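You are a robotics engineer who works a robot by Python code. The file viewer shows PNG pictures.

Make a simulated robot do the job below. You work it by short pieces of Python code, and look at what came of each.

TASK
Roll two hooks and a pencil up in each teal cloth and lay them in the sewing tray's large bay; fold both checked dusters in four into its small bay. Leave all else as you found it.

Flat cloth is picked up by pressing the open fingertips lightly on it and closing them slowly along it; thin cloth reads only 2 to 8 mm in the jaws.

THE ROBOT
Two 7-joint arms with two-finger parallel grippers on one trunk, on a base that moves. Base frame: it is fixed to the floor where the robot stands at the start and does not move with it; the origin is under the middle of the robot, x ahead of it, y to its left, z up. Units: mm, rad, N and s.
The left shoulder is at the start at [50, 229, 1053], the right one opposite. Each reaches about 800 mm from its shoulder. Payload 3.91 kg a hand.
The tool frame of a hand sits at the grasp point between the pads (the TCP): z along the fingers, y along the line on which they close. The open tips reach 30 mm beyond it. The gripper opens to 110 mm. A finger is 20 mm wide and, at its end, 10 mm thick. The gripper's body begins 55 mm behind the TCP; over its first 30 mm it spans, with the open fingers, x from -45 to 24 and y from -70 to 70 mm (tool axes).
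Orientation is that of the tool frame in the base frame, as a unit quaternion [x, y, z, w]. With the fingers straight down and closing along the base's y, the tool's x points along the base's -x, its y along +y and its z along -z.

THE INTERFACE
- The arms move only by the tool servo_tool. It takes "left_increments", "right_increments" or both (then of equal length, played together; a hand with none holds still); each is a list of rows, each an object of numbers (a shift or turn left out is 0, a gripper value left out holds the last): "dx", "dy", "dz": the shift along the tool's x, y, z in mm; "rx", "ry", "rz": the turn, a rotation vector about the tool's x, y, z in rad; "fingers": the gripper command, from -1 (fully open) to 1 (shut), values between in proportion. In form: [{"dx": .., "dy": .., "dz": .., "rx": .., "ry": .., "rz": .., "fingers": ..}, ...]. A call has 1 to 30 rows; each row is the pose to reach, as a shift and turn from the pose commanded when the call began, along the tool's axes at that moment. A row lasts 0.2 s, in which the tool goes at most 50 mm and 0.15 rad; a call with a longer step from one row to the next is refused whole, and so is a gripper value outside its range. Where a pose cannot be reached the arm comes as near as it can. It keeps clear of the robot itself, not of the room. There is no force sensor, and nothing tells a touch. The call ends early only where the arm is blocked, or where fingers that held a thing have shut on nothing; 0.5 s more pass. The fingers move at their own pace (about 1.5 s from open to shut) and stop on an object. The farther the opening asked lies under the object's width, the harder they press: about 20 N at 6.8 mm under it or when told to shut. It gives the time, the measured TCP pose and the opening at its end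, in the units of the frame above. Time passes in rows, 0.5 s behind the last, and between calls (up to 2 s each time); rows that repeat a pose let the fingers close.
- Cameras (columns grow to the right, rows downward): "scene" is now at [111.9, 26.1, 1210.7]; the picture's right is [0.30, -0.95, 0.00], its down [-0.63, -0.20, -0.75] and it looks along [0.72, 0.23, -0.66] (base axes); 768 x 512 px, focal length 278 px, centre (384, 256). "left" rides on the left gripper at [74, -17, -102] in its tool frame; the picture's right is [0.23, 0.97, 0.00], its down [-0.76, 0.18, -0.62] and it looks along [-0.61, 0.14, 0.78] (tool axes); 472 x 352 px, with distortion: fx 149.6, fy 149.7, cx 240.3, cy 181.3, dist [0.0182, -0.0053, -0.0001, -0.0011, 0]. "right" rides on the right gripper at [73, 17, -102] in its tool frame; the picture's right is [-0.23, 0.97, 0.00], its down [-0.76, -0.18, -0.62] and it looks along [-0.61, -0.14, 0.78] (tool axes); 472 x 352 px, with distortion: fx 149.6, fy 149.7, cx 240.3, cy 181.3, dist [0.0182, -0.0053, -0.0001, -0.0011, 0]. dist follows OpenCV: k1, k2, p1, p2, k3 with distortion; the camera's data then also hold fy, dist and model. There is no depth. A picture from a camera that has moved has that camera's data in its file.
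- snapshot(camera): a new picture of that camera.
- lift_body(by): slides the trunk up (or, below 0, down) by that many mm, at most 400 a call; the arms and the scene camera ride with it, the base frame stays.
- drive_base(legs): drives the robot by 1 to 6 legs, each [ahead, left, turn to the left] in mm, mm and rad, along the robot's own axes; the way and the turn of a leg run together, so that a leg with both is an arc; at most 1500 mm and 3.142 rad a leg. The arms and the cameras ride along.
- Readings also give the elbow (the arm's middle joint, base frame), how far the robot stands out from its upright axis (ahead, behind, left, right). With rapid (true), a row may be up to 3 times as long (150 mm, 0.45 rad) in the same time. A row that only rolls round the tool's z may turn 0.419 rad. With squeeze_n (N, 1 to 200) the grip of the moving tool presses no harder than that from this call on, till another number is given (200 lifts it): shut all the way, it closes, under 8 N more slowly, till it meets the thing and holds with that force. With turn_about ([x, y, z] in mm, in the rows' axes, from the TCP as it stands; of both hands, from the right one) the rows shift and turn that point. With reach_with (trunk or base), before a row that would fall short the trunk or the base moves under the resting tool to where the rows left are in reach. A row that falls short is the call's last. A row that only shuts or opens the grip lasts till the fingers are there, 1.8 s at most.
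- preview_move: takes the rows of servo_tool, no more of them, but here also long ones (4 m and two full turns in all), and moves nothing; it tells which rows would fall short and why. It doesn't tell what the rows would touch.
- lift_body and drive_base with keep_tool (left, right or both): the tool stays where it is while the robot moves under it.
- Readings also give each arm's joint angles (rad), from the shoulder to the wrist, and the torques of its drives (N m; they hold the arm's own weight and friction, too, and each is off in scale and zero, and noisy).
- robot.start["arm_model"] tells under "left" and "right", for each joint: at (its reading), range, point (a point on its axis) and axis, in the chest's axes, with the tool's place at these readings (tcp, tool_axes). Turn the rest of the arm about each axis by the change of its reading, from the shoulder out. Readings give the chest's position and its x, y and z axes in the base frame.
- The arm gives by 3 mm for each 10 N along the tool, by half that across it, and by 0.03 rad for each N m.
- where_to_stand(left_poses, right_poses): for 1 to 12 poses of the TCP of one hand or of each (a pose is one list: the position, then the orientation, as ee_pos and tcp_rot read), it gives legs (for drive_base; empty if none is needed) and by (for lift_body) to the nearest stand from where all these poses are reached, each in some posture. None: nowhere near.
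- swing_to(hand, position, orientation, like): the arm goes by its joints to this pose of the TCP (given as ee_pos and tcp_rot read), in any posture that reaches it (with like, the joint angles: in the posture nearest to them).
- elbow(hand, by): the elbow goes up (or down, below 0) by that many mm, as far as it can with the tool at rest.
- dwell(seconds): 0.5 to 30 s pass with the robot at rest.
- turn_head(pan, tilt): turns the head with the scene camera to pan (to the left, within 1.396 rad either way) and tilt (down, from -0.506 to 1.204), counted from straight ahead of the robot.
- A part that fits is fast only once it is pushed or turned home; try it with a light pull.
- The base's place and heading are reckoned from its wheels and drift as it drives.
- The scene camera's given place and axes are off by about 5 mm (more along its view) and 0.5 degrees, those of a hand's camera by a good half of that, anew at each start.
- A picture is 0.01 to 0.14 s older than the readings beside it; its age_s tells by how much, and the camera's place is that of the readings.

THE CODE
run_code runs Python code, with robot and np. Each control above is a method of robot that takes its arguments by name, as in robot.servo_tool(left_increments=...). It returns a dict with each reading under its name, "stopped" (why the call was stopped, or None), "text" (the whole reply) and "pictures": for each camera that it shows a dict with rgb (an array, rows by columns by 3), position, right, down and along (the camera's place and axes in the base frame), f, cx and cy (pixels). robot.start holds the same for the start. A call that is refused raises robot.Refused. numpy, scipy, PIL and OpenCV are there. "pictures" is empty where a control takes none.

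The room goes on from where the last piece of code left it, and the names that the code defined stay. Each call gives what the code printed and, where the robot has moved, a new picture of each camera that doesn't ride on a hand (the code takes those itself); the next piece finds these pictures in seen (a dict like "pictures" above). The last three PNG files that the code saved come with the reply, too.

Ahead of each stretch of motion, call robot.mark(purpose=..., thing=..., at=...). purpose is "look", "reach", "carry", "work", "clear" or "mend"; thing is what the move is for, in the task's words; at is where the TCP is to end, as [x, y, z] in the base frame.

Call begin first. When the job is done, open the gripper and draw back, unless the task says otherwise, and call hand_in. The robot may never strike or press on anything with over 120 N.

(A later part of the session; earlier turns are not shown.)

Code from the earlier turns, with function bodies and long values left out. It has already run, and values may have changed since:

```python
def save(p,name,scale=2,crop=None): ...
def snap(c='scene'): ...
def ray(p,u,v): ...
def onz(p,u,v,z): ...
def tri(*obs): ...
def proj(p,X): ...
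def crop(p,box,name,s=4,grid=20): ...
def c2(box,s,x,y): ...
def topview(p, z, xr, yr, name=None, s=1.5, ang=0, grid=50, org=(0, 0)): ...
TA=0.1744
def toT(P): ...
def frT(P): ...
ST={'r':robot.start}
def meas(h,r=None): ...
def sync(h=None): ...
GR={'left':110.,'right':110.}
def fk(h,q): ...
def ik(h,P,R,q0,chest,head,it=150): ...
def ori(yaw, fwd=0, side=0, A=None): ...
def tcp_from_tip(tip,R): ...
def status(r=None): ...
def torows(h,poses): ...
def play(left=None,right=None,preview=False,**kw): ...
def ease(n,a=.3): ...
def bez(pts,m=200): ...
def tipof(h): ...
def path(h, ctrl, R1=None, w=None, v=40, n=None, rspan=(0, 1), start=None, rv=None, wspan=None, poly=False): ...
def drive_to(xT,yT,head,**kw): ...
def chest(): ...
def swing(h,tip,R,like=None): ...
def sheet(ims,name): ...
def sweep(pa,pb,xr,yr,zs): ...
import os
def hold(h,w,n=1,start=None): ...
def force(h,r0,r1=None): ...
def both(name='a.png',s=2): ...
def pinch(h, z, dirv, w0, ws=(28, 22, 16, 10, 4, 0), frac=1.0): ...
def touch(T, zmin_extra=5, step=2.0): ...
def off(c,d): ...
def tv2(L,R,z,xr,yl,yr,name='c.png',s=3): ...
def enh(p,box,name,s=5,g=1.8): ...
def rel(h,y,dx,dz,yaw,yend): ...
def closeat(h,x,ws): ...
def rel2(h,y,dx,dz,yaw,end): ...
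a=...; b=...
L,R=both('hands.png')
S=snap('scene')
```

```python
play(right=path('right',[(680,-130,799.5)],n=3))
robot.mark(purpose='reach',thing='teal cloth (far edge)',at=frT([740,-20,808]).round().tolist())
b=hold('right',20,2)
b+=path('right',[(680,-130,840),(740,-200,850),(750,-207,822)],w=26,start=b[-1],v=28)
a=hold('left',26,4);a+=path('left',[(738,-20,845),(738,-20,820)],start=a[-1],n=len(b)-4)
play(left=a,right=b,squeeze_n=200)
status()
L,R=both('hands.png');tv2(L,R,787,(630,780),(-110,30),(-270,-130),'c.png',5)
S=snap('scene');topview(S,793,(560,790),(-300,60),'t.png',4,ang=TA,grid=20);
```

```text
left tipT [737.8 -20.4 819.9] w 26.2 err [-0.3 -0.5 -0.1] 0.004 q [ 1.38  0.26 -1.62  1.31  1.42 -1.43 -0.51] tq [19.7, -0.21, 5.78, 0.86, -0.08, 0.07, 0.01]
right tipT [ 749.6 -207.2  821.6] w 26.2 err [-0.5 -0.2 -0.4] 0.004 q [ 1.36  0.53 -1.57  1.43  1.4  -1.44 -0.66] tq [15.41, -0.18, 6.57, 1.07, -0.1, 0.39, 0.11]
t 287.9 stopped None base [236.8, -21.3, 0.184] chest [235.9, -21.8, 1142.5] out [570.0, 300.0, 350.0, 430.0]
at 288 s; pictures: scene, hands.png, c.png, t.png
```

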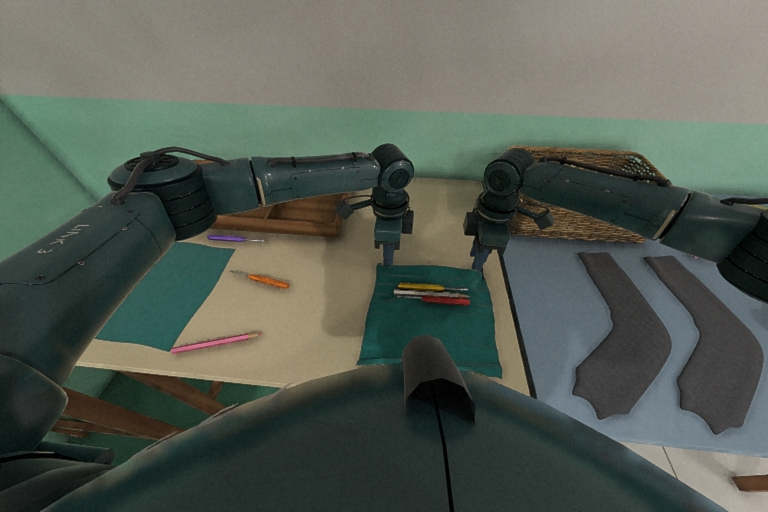

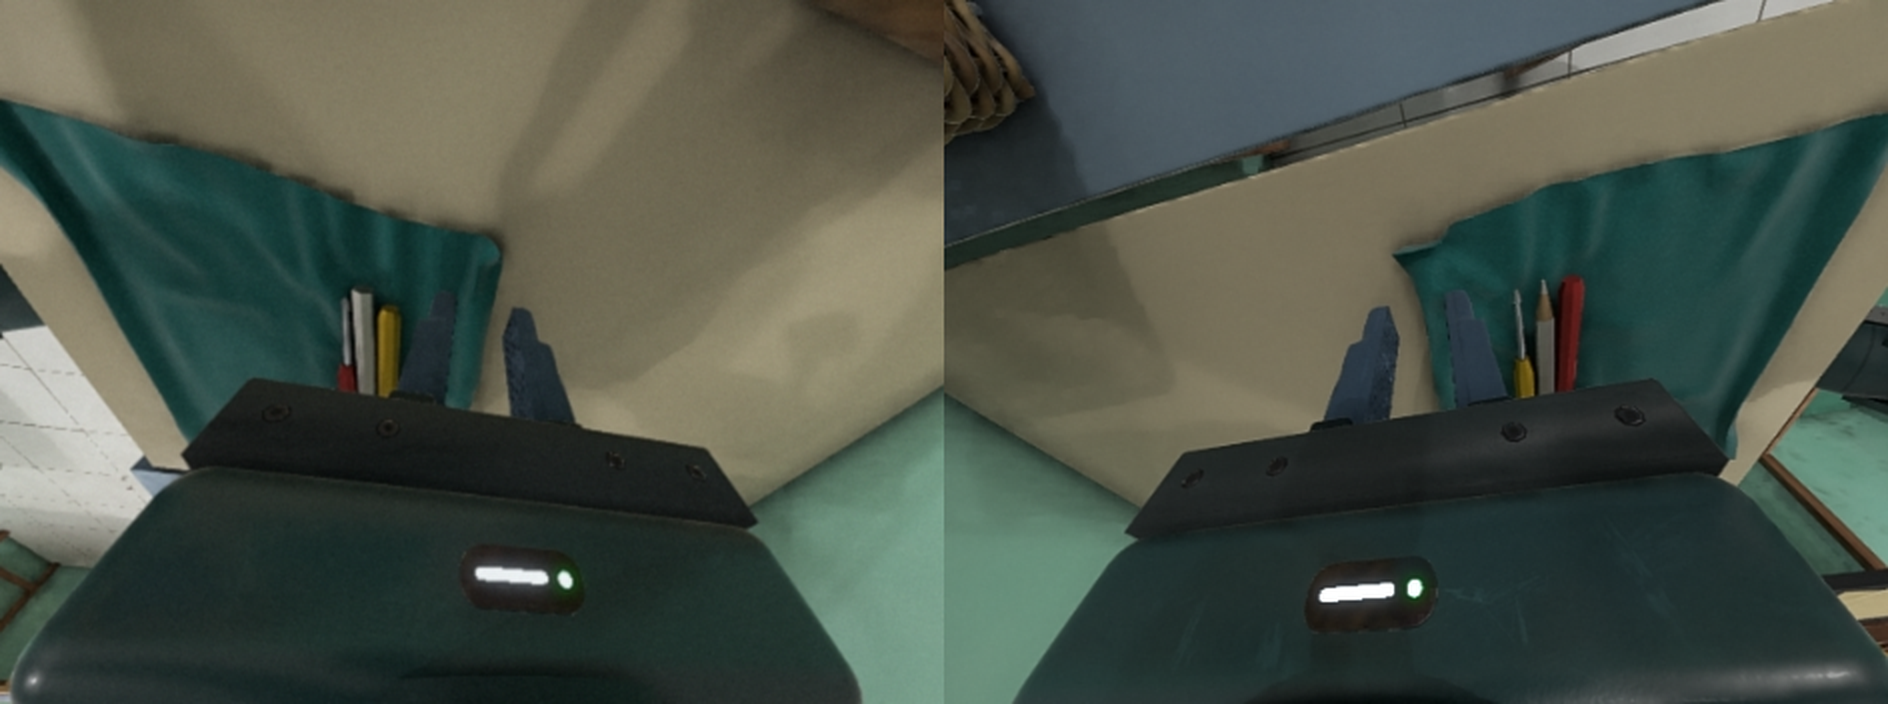

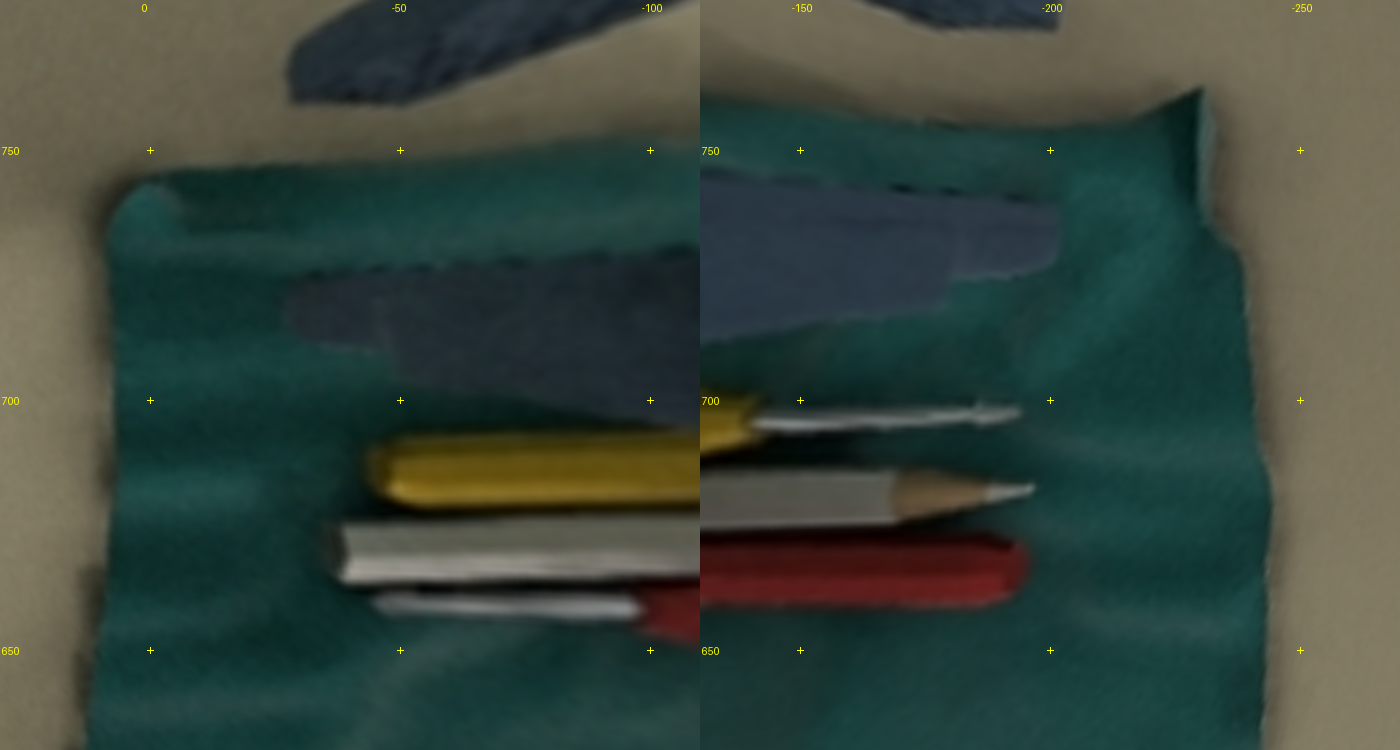

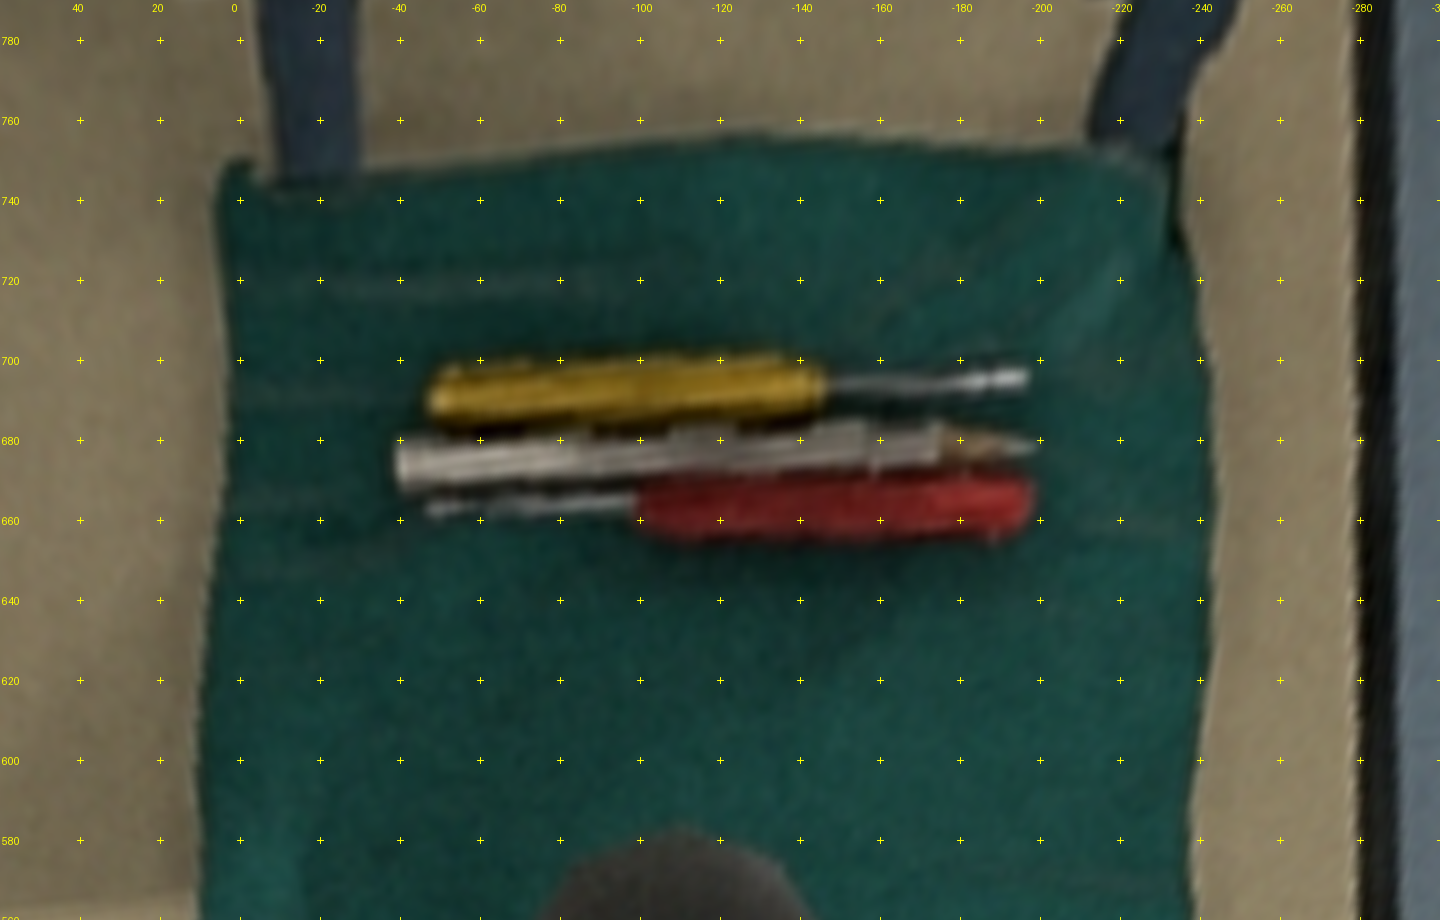

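```python
r0=ST['r']
play(left=path('left',[(744,-17,810),(744,-17,778.5)],n=5),right=path('right',[(753,-209,812),(753,-209,780.5)],n=5))
print(force('left',r0),force('right',r0))
play(left=pinch('left',778.5,(-1,0,0),26,ws=(20,14,8,3,0)),right=pinch('right',780.5,(-1,0,0),26,ws=(20,14,8,3,0)))
status()
if min(ST['r']['left_grip_width'],ST['r']['right_grip_width'])>1.2:
    robot.mark(purpose='work',thing='teal cloth (roll the far edge over the tools)',at=frT([645,-17,822]).round().tolist())
    c=[(729,-17,797),(720,-17,811),(700,-17,821),(680,-17,816),(668,-17,806),(662,-17,800)]
    pl=path('left',c,R1=ori(90,38),v=14,poly=True,rspan=(.1,1))
    pr=path('right',[(x+8,-209-min(3,i),z+2) for i,(x,y,z) in enumerate(c)],R1=ori(-90,38),n=len(pl),poly=True,rspan=(.1,1))
    r=play(left=pl,right=pr,preview=True)
    if 'every row' in r['text']: play(left=pl,right=pr)
status()
L,R=both('hands.png');tv2(L,R,790,(600,750),(-110,30),(-270,-130),'c.png',5)
S=snap('scene');enh(S,(350,240,530,350),'s.png',7,2.0)
```

```text
[-0.1 -0.2 -2.1] [ 0.2  0.6 -7. ]
left tipT [732.5 -17.4 779.9] w 2.0 err [ 0.1 -0.5  1.4] 0.004 q [ 1.33  0.26 -1.67  1.29  1.39 -1.36 -0.52] tq [18.64, -1.23, 4.84, 1.13, 0.03, -0.04, 0.12]
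right tipT [ 742.2 -209.3  782.7] w 2.0 err [ 0.6 -0.2  2.2] 0.004 q [ 1.3   0.53 -1.61  1.42  1.37 -1.36 -0.65] tq [12.85, 0.09, 4.85, 0.95, 0.13, 0.2, 0.06]
t 291.1 stopped None base [236.8, -21.3, 0.184] chest [235.8, -21.8, 1142.2] out [570.0, 300.0, 350.0, 440.0]
every row is in reach
left tipT [661.6 -17.3 800.1] w 2.0 err [-0.5 -0.2  0.1] 0.004 q [ 1.32  0.39 -1.92  2.05  0.49 -1.46  0.31] tq [16.5, -0.43, 5.58, 1.98, -0.3, -0.54, 0.04]
right tipT [ 669.2 -212.3  801.3] w 2.0 err [-0.7 -0.4 -0.6] 0.006 q [ 1.19  0.81 -1.79  2.2   0.38 -1.34  0.07] tq [10.46, 0.86, 5.08, 1.54, -0.53, -0.01, -0.07]
t 294.0 stopped None base [236.8, -21.3, 0.184] chest [236.2, -21.8, 1141.9] out [440.0, 300.0, 390.0, 500.0]
at 294 s; pictures: scene, hands.png, c.png, s.png
```

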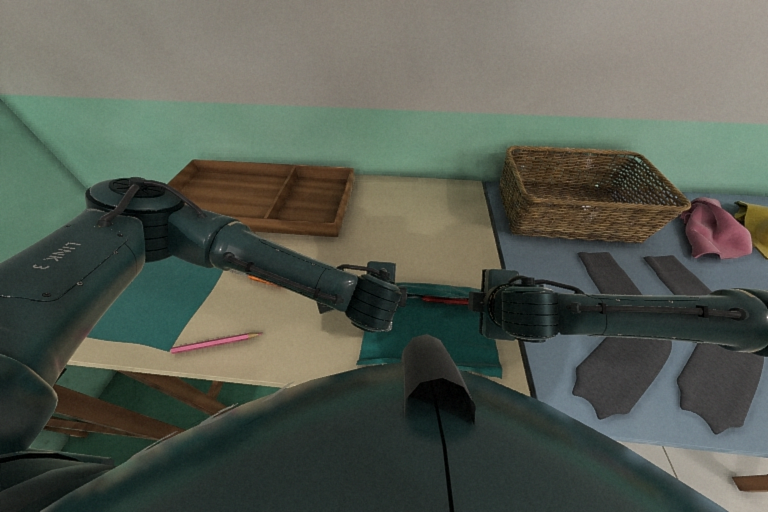

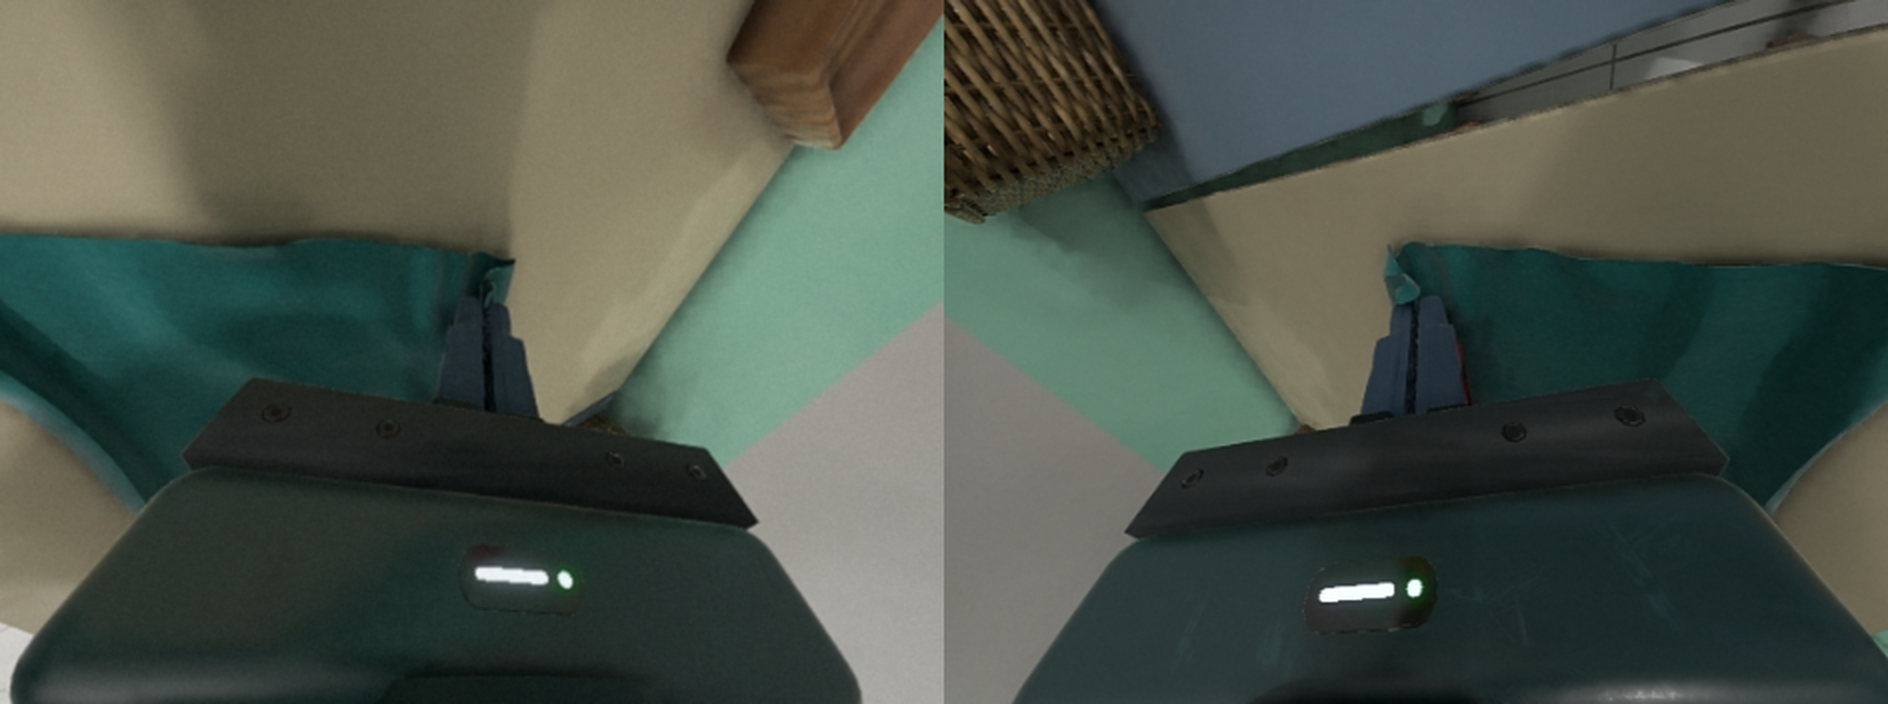

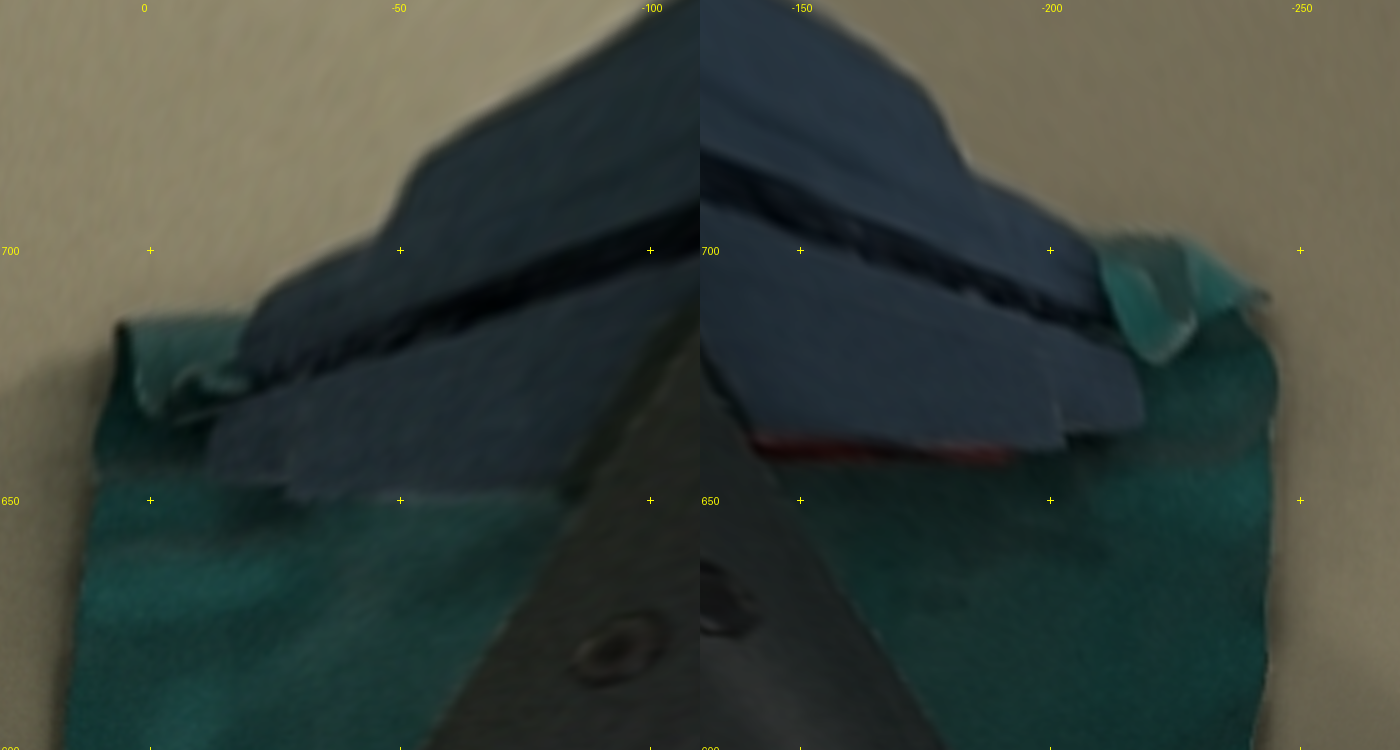

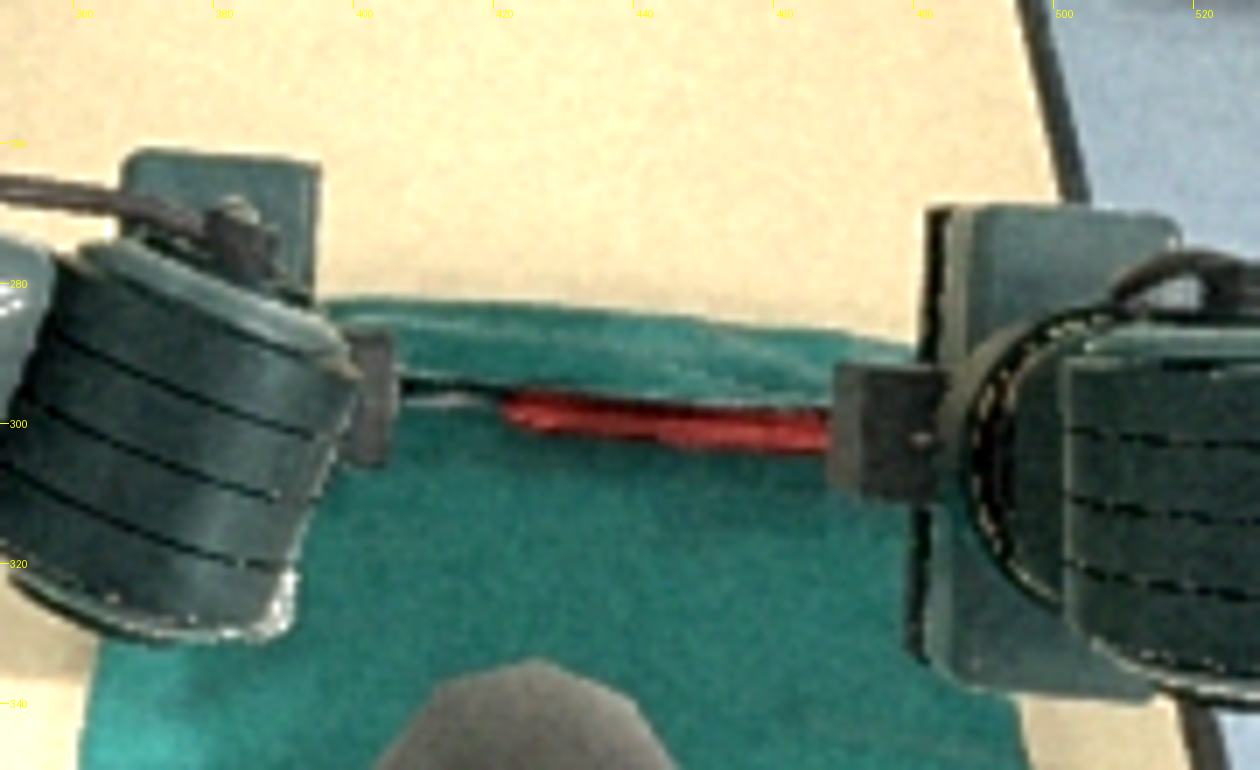

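```python
a=path('left',[(652,-16,795)],n=3);b=path('right',[(660,-212,797)],n=3)
play(left=a,right=b)
robot.mark(purpose='reach',thing='teal cloth (near edge)',at=frT([520,-25,808]).round().tolist())
a=path('left',[(651,-16,797)],w=14,wspan=(0,1),n=2);b=path('right',[(659,-212,799)],w=14,wspan=(0,1),n=2)
a+=path('left',[(628,-16,806),(570,-25,850),(535,-28,835)],R1=ori(90),w=28,wspan=(.3,.8),rspan=(.15,1),start=a[-1],v=26)
b+=path('right',[(636,-212,808),(578,-205,852),(543,-203,837)],R1=ori(-90),w=28,wspan=(.3,.8),rspan=(.15,1),start=b[-1],n=len(a)-2)
r=play(left=a,right=b,preview=True)
if 'every row' in r['text']: play(left=a,right=b)
status()
L,R=both('hands.png');tv2(L,R,787,(480,720),(-110,40),(-270,-130),'c.png',4)
S=snap('scene');enh(S,(350,240,530,350),'s.png',7,2.0)
```

```text
every row is in reach
left tipT [534.8 -27.8 834.7] w 27.5 err [-0.3  0.2 -0.3] 0.003 q [ 1.33  0.4  -1.65  2.12  1.28 -1.54  0.15] tq [14.64, -0.69, 5.25, 2.88, -0.06, 0.02, 0.14]
right tipT [ 542.7 -202.8  836.5] w 27.5 err [-0.1  0.3 -0.5] 0.007 q [ 1.3   0.8  -1.62  2.28  1.27 -1.51 -0.08] tq [10.59, -0.04, 5.19, 1.19, 0.03, 0.2, 0.05]
t 297.3 stopped None base [236.8, -21.3, 0.184] chest [235.9, -21.9, 1143.1] out [400.0, 300.0, 390.0, 500.0]
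at 297 s; pictures: scene, hands.png, c.png, s.png
```

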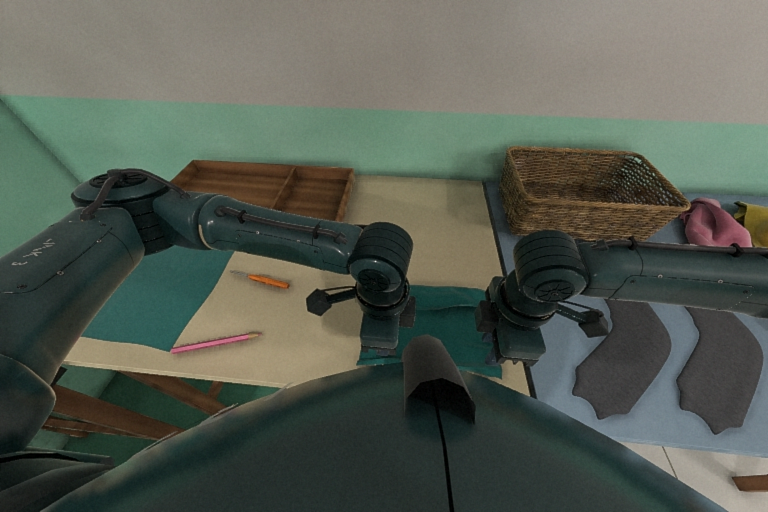

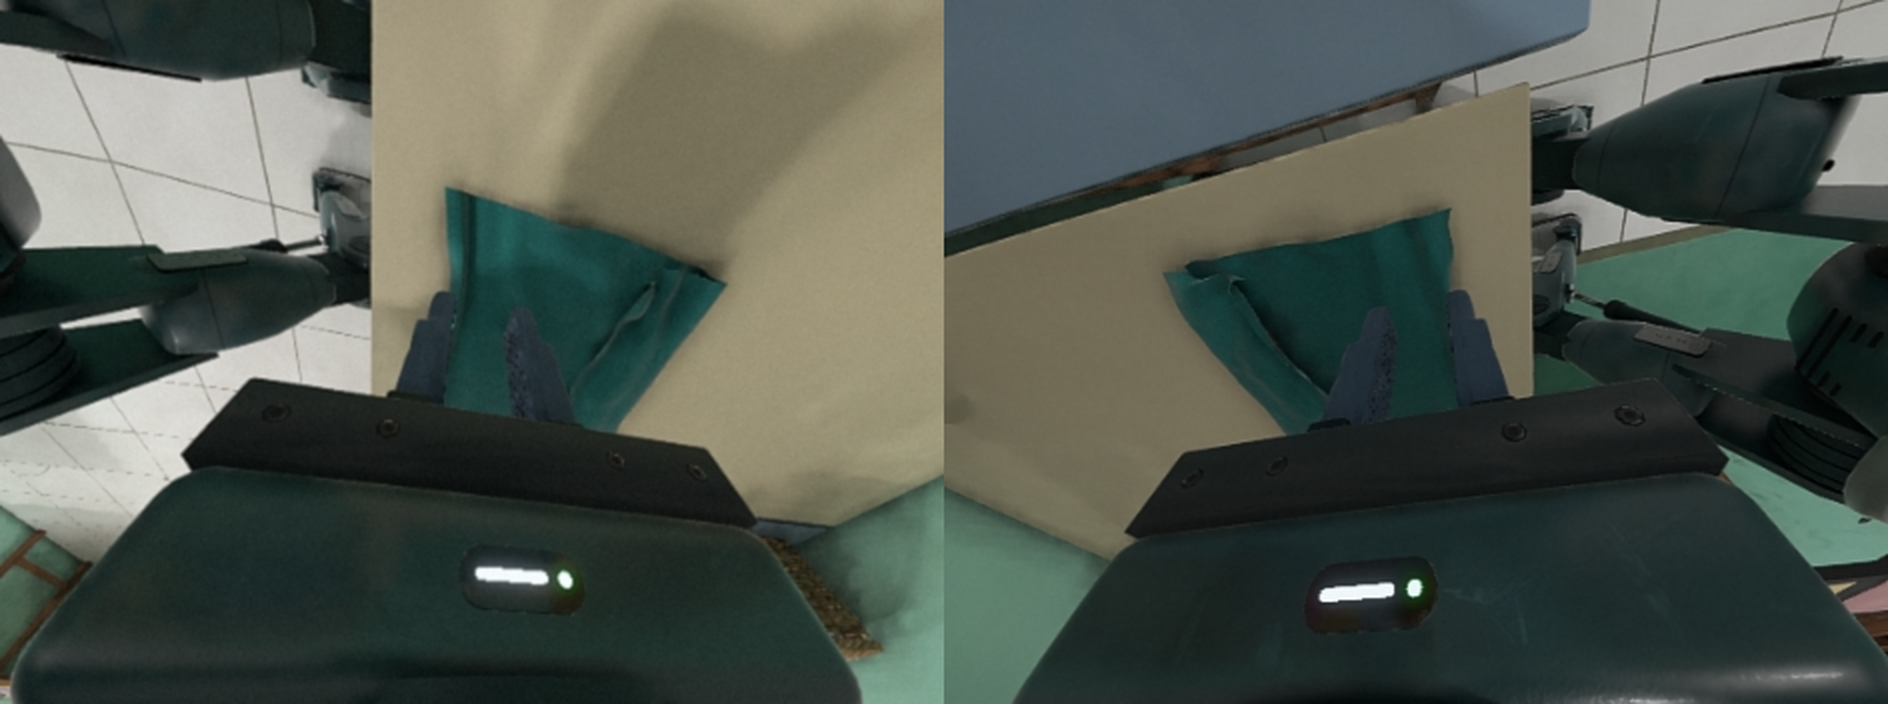

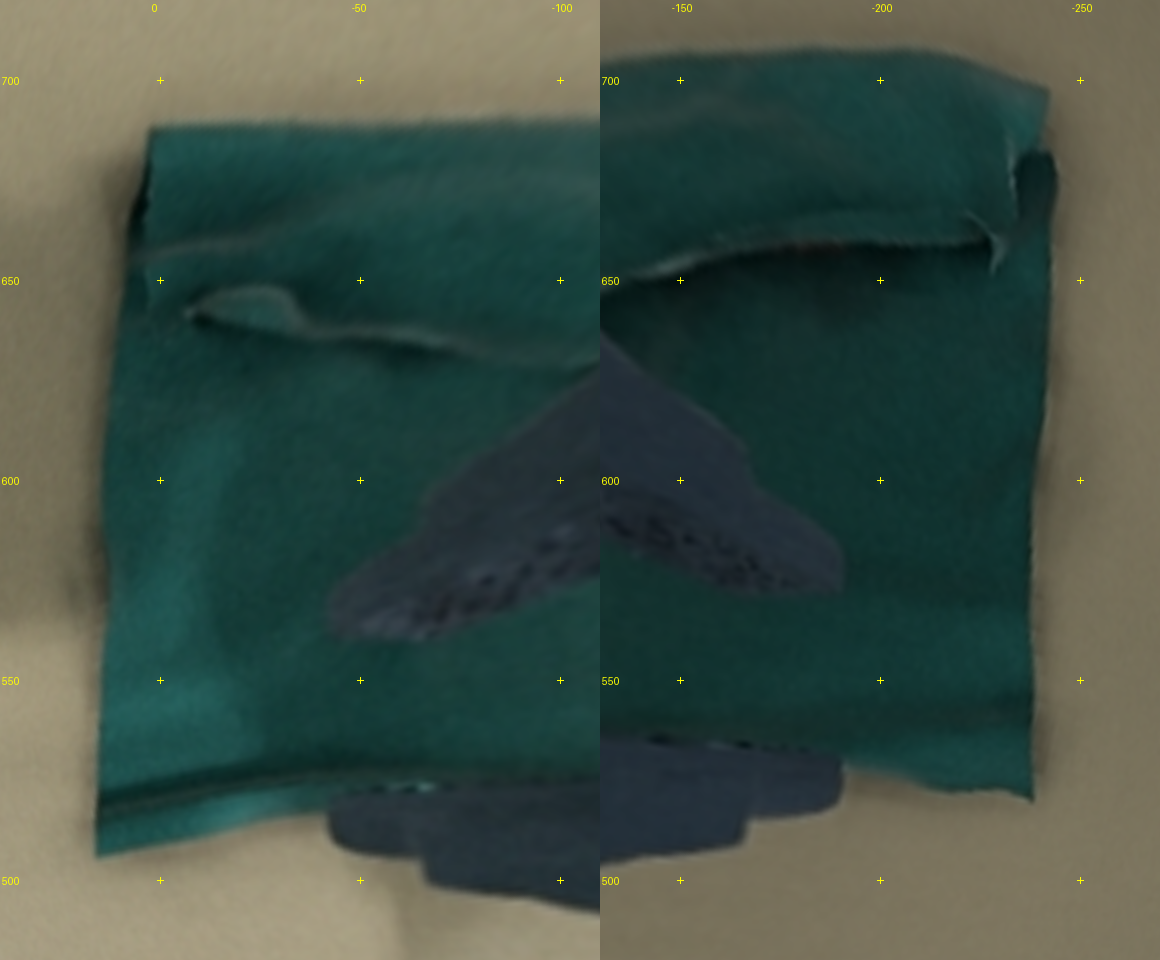

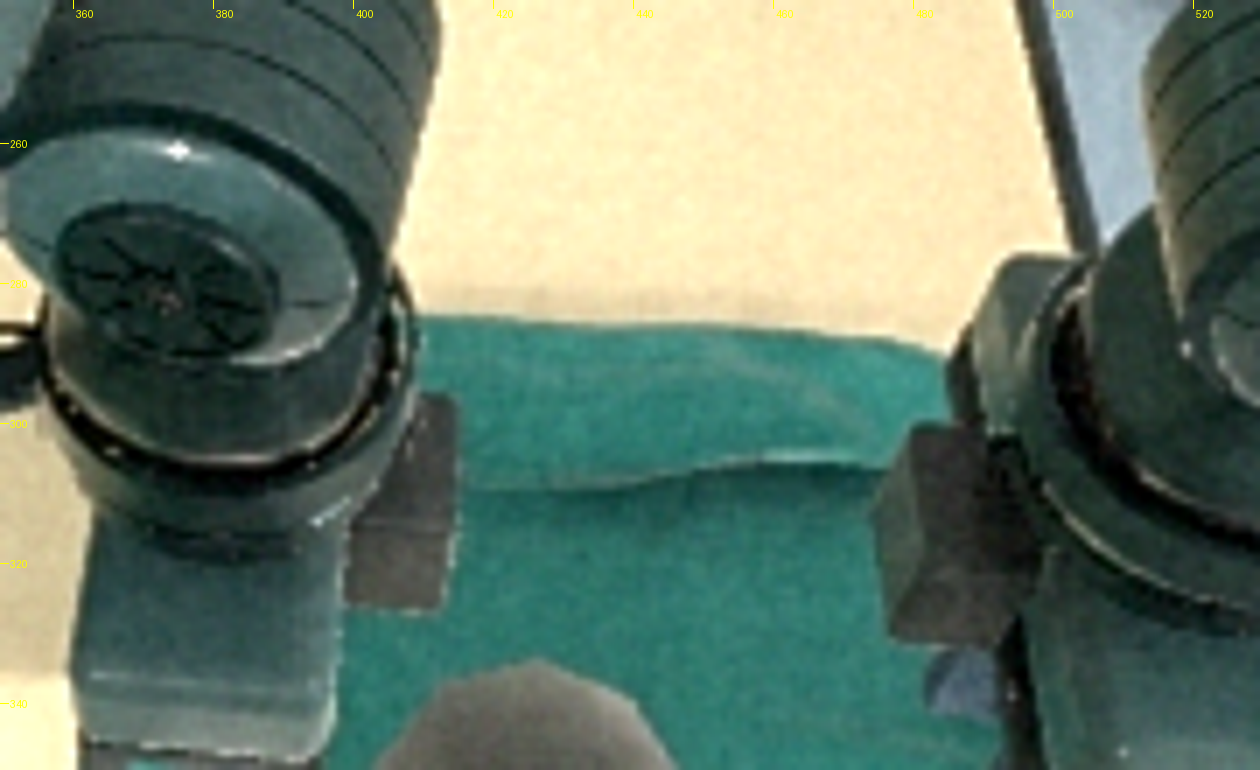

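```python
r0=ST['r']
play(left=path('left',[(512,-10,830),(512,-10,805),(512,-10,778.3)],w=26,n=6),right=path('right',[(525,-213,832),(525,-213,807),(525,-213,780.5)],w=26,n=6))
print(force('left',r0),force('right',r0))
play(left=pinch('left',778.3,(1,0,0),26,ws=(20,14,8,3,0)),right=pinch('right',780.5,(1,0,0),26,ws=(20,14,8,3,0)))
status()
if min(ST['r']['left_grip_width'],ST['r']['right_grip_width'])>1.2:
    robot.mark(purpose='work',thing='teal cloth (roll it over the hooks and pencil)',at=frT([768,-17,826]).round().tolist())
    c=[(528,812),(542,845),(562,868),(600,892),(642,900),(684,891),(719,868),(741,836),(750,812),(758,798)]
    k=len(c)
    cl=[(x,-10-7*(i+1)/k,z) for i,(x,z) in enumerate(c)]
    cr=[(x+12-2*(i+1)/k,-213-6*(i+1)/k,z+2) for i,(x,z) in enumerate(c)]
    pl=path('left',cl,R1=ori(90,-18),v=26,poly=True,rspan=(.2,.9))
    pr=path('right',cr,R1=ori(-90,-18),n=len(pl),poly=True,rspan=(.2,.9))
    r=play(left=pl,right=pr,preview=True)
    if 'every row' in r['text']: play(left=pl,right=pr)
status()
L,R=both('hands.png');tv2(L,R,790,(620,800),(-110,40),(-270,-130),'c.png',4)
S=snap('scene');enh(S,(350,230,530,340),'s.png',7,2.0)
```

```text
[-0.5 -0.7 -6.7] [ 0.2  0.4 -7.7]
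left tipT [522.9 -10.5 780.4] w 7.0 err [-0.8 -0.4  2.1] 0.008 q [ 1.23  0.46 -1.75  2.12  1.12 -1.45  0.14] tq [13.05, 0.53, 3.41, 1.98, -0.18, -0.2, 0.04]
right tipT [ 536.1 -212.5  782. ] w 2.0 err [-0.3  0.5  1.5] 0.003 q [ 1.19  0.83 -1.7   2.23  1.11 -1.42 -0.1 ] tq [8.11, 0.19, 3.25, 1.77, -0.18, 0.38, 0.09]
t 300.9 stopped None base [236.8, -21.3, 0.184] chest [235.5, -21.8, 1143.0] out [380.0, 300.0, 410.0, 510.0]
every row is in reach
left tipT [757.4 -16.9 797.8] w 7.2 err [-0.5 -0.  -0.2] 0.005 q [ 1.32 -0.02 -1.53  0.61  1.57 -1.65 -0.95] tq [22.64, -0.54, 3.5, 1.65, -0.02, -0.35, 0.13]
right tipT [ 767.7 -219.8  799.8] w 2.0 err [-0.2 -0.9 -0.2] 0.004 q [ 1.33  0.28 -1.56  0.82  1.6  -1.64 -1.03] tq [17.16, 0.05, 4.09, 0.7, -0.14, -0.01, 0.14]
t 305.1 stopped None base [236.8, -21.3, 0.184] chest [236.0, -21.6, 1142.1] out [660.0, 300.0, 300.0, 360.0]
at 305 s; pictures: scene, hands.png, c.png, s.png
```

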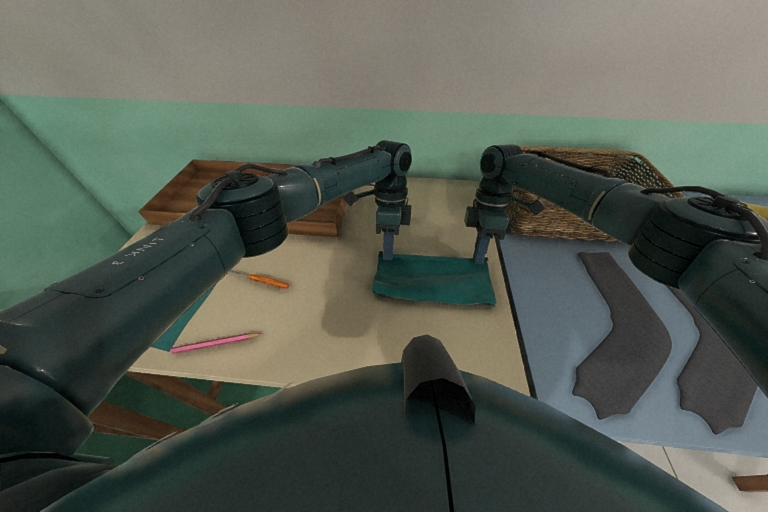

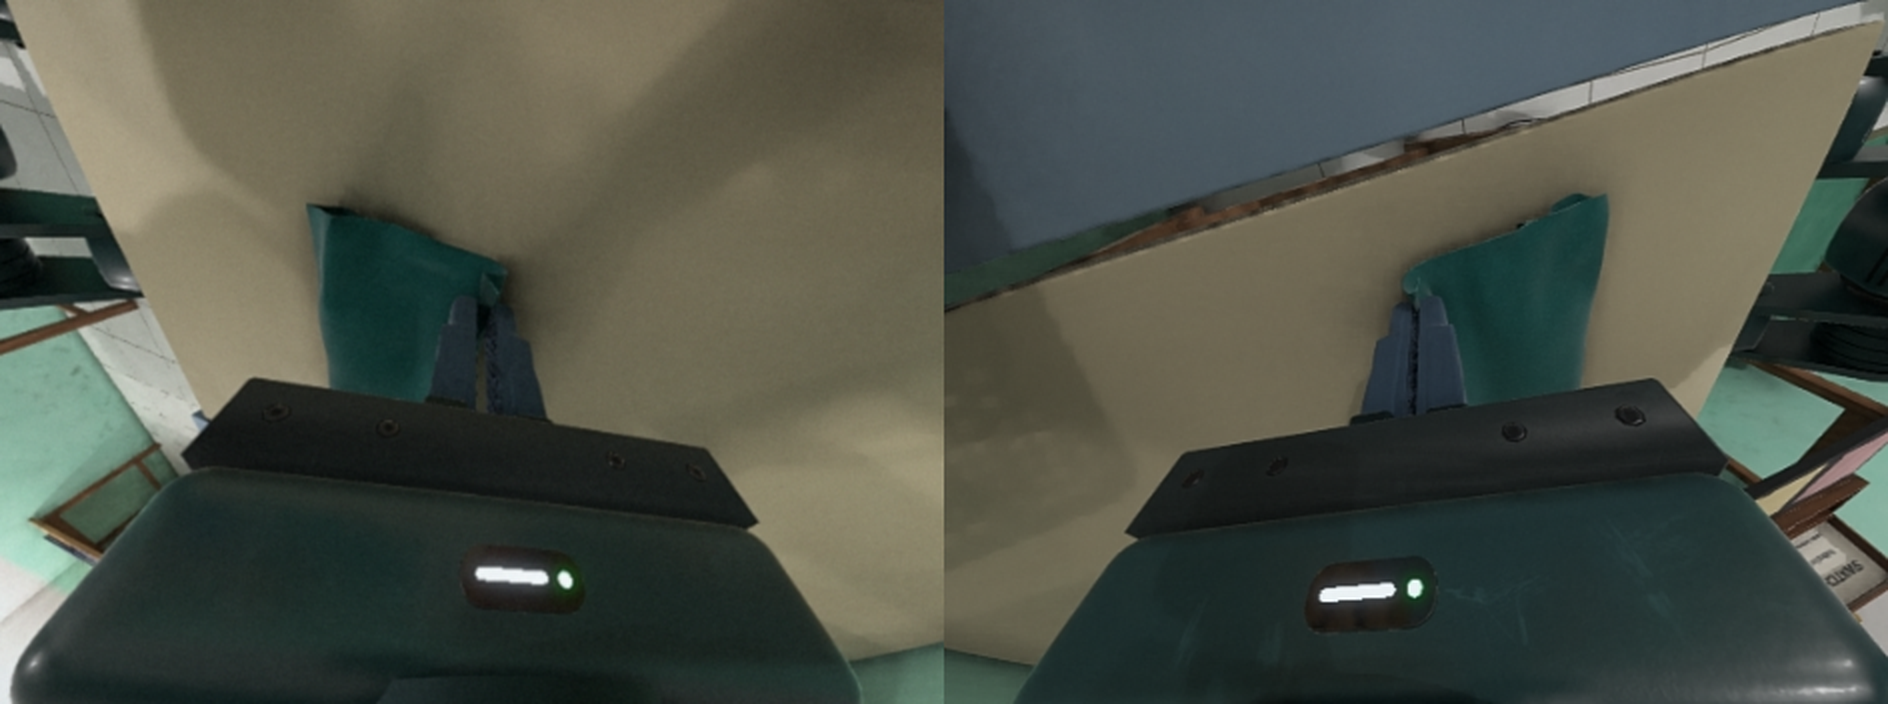

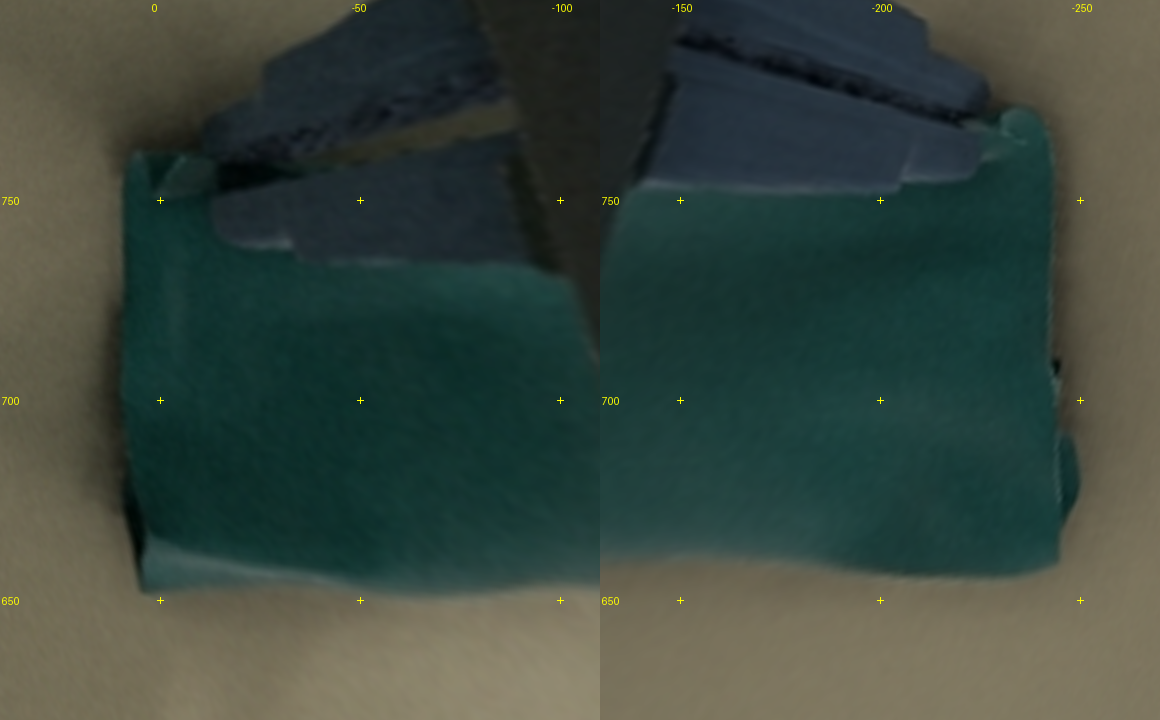

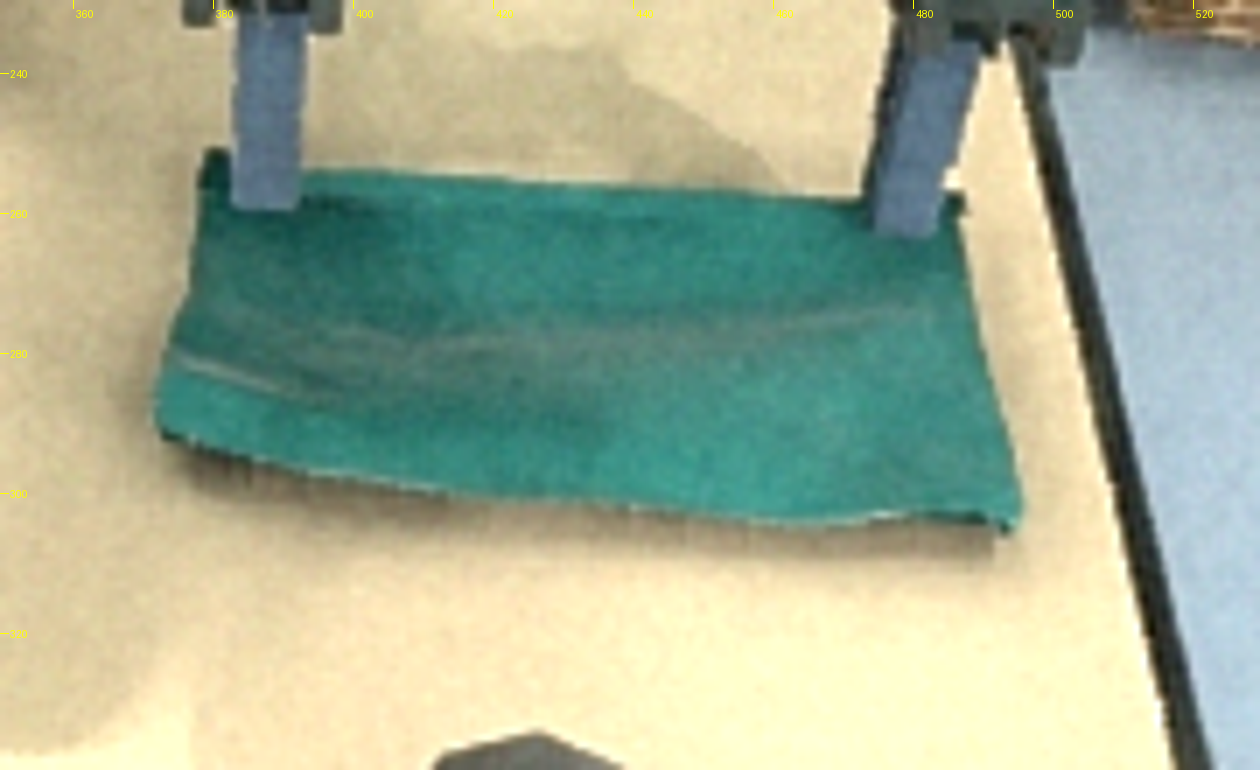

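```python
robot.mark(purpose='reach',thing='rolled teal cloth (both ends)',at=frT([690,-8,812]).round().tolist())
def rel(h,y,dx,dz,yaw,end):
    a=path(h,[(760+dx,y,787+dz)],R1=ori(yaw,-10),n=2)
    b=path(h,[(769+dx,y,786.5+dz)],R1=ori(yaw,-4),w=22,wspan=(0,1),n=3,start=a[-1])
    c=path(h,[(786+dx,y,785.5+dz),(792+dx,y,790+dz)],R1=ori(yaw,0),n=3,start=b[-1],poly=True)
    d=path(h,[(795+dx,y,835+dz),(745+dx,end[1],845+dz),end],w=40,wspan=(.2,.9),n=7,start=c[-1])
    return a+b+c+d
pl=rel('left',-17,0,0,90,(690,12,822));pr=rel('right',-219,10,2,-90,(700,-250,824))
r=play(left=pl,right=pr,preview=True)
if 'every row' in r['text']:
    play(left=pl,right=pr)
status()
Lp,Rp=L,R
L,R=both('hands.png')
enh(L,(170,100,330,220),'l.png',6,2.2)
enh(R,(140,100,300,220),'r.png',6,2.2)
sheet(['l.png','r.png'],'lr.png');os.remove('l.png');os.remove('r.png')
S=snap('scene');enh(S,(350,230,530,340),'s.png',7,2.0)
tv2(L,R,790,(620,800),(-80,40),(-280,-160),'c.png',5)
```

```text
every row is in reach
left tipT [689.8  11.6 821.7] w 40.0 err [-0.3 -0.4 -0.3] 0.003 q [ 1.38  0.43 -1.63  1.61  1.39 -1.44 -0.38] tq [18.67, -0.92, 6.4, 1.43, 0.01, -0.1, 0.06]
right tipT [ 699.7 -250.2  823.7] w 40.5 err [-0.3 -0.1 -0.3] 0.004 q [ 1.37  0.74 -1.61  1.7   1.4  -1.42 -0.59] tq [13.21, -0.33, 6.12, 0.54, 0.04, 0.3, 0.01]
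t 308.6 stopped None base [236.8, -21.3, 0.184] chest [236.0, -21.5, 1141.8] out [520.0, 300.0, 400.0, 490.0]
at 309 s; pictures: scene, lr.png, s.png, c.png
```

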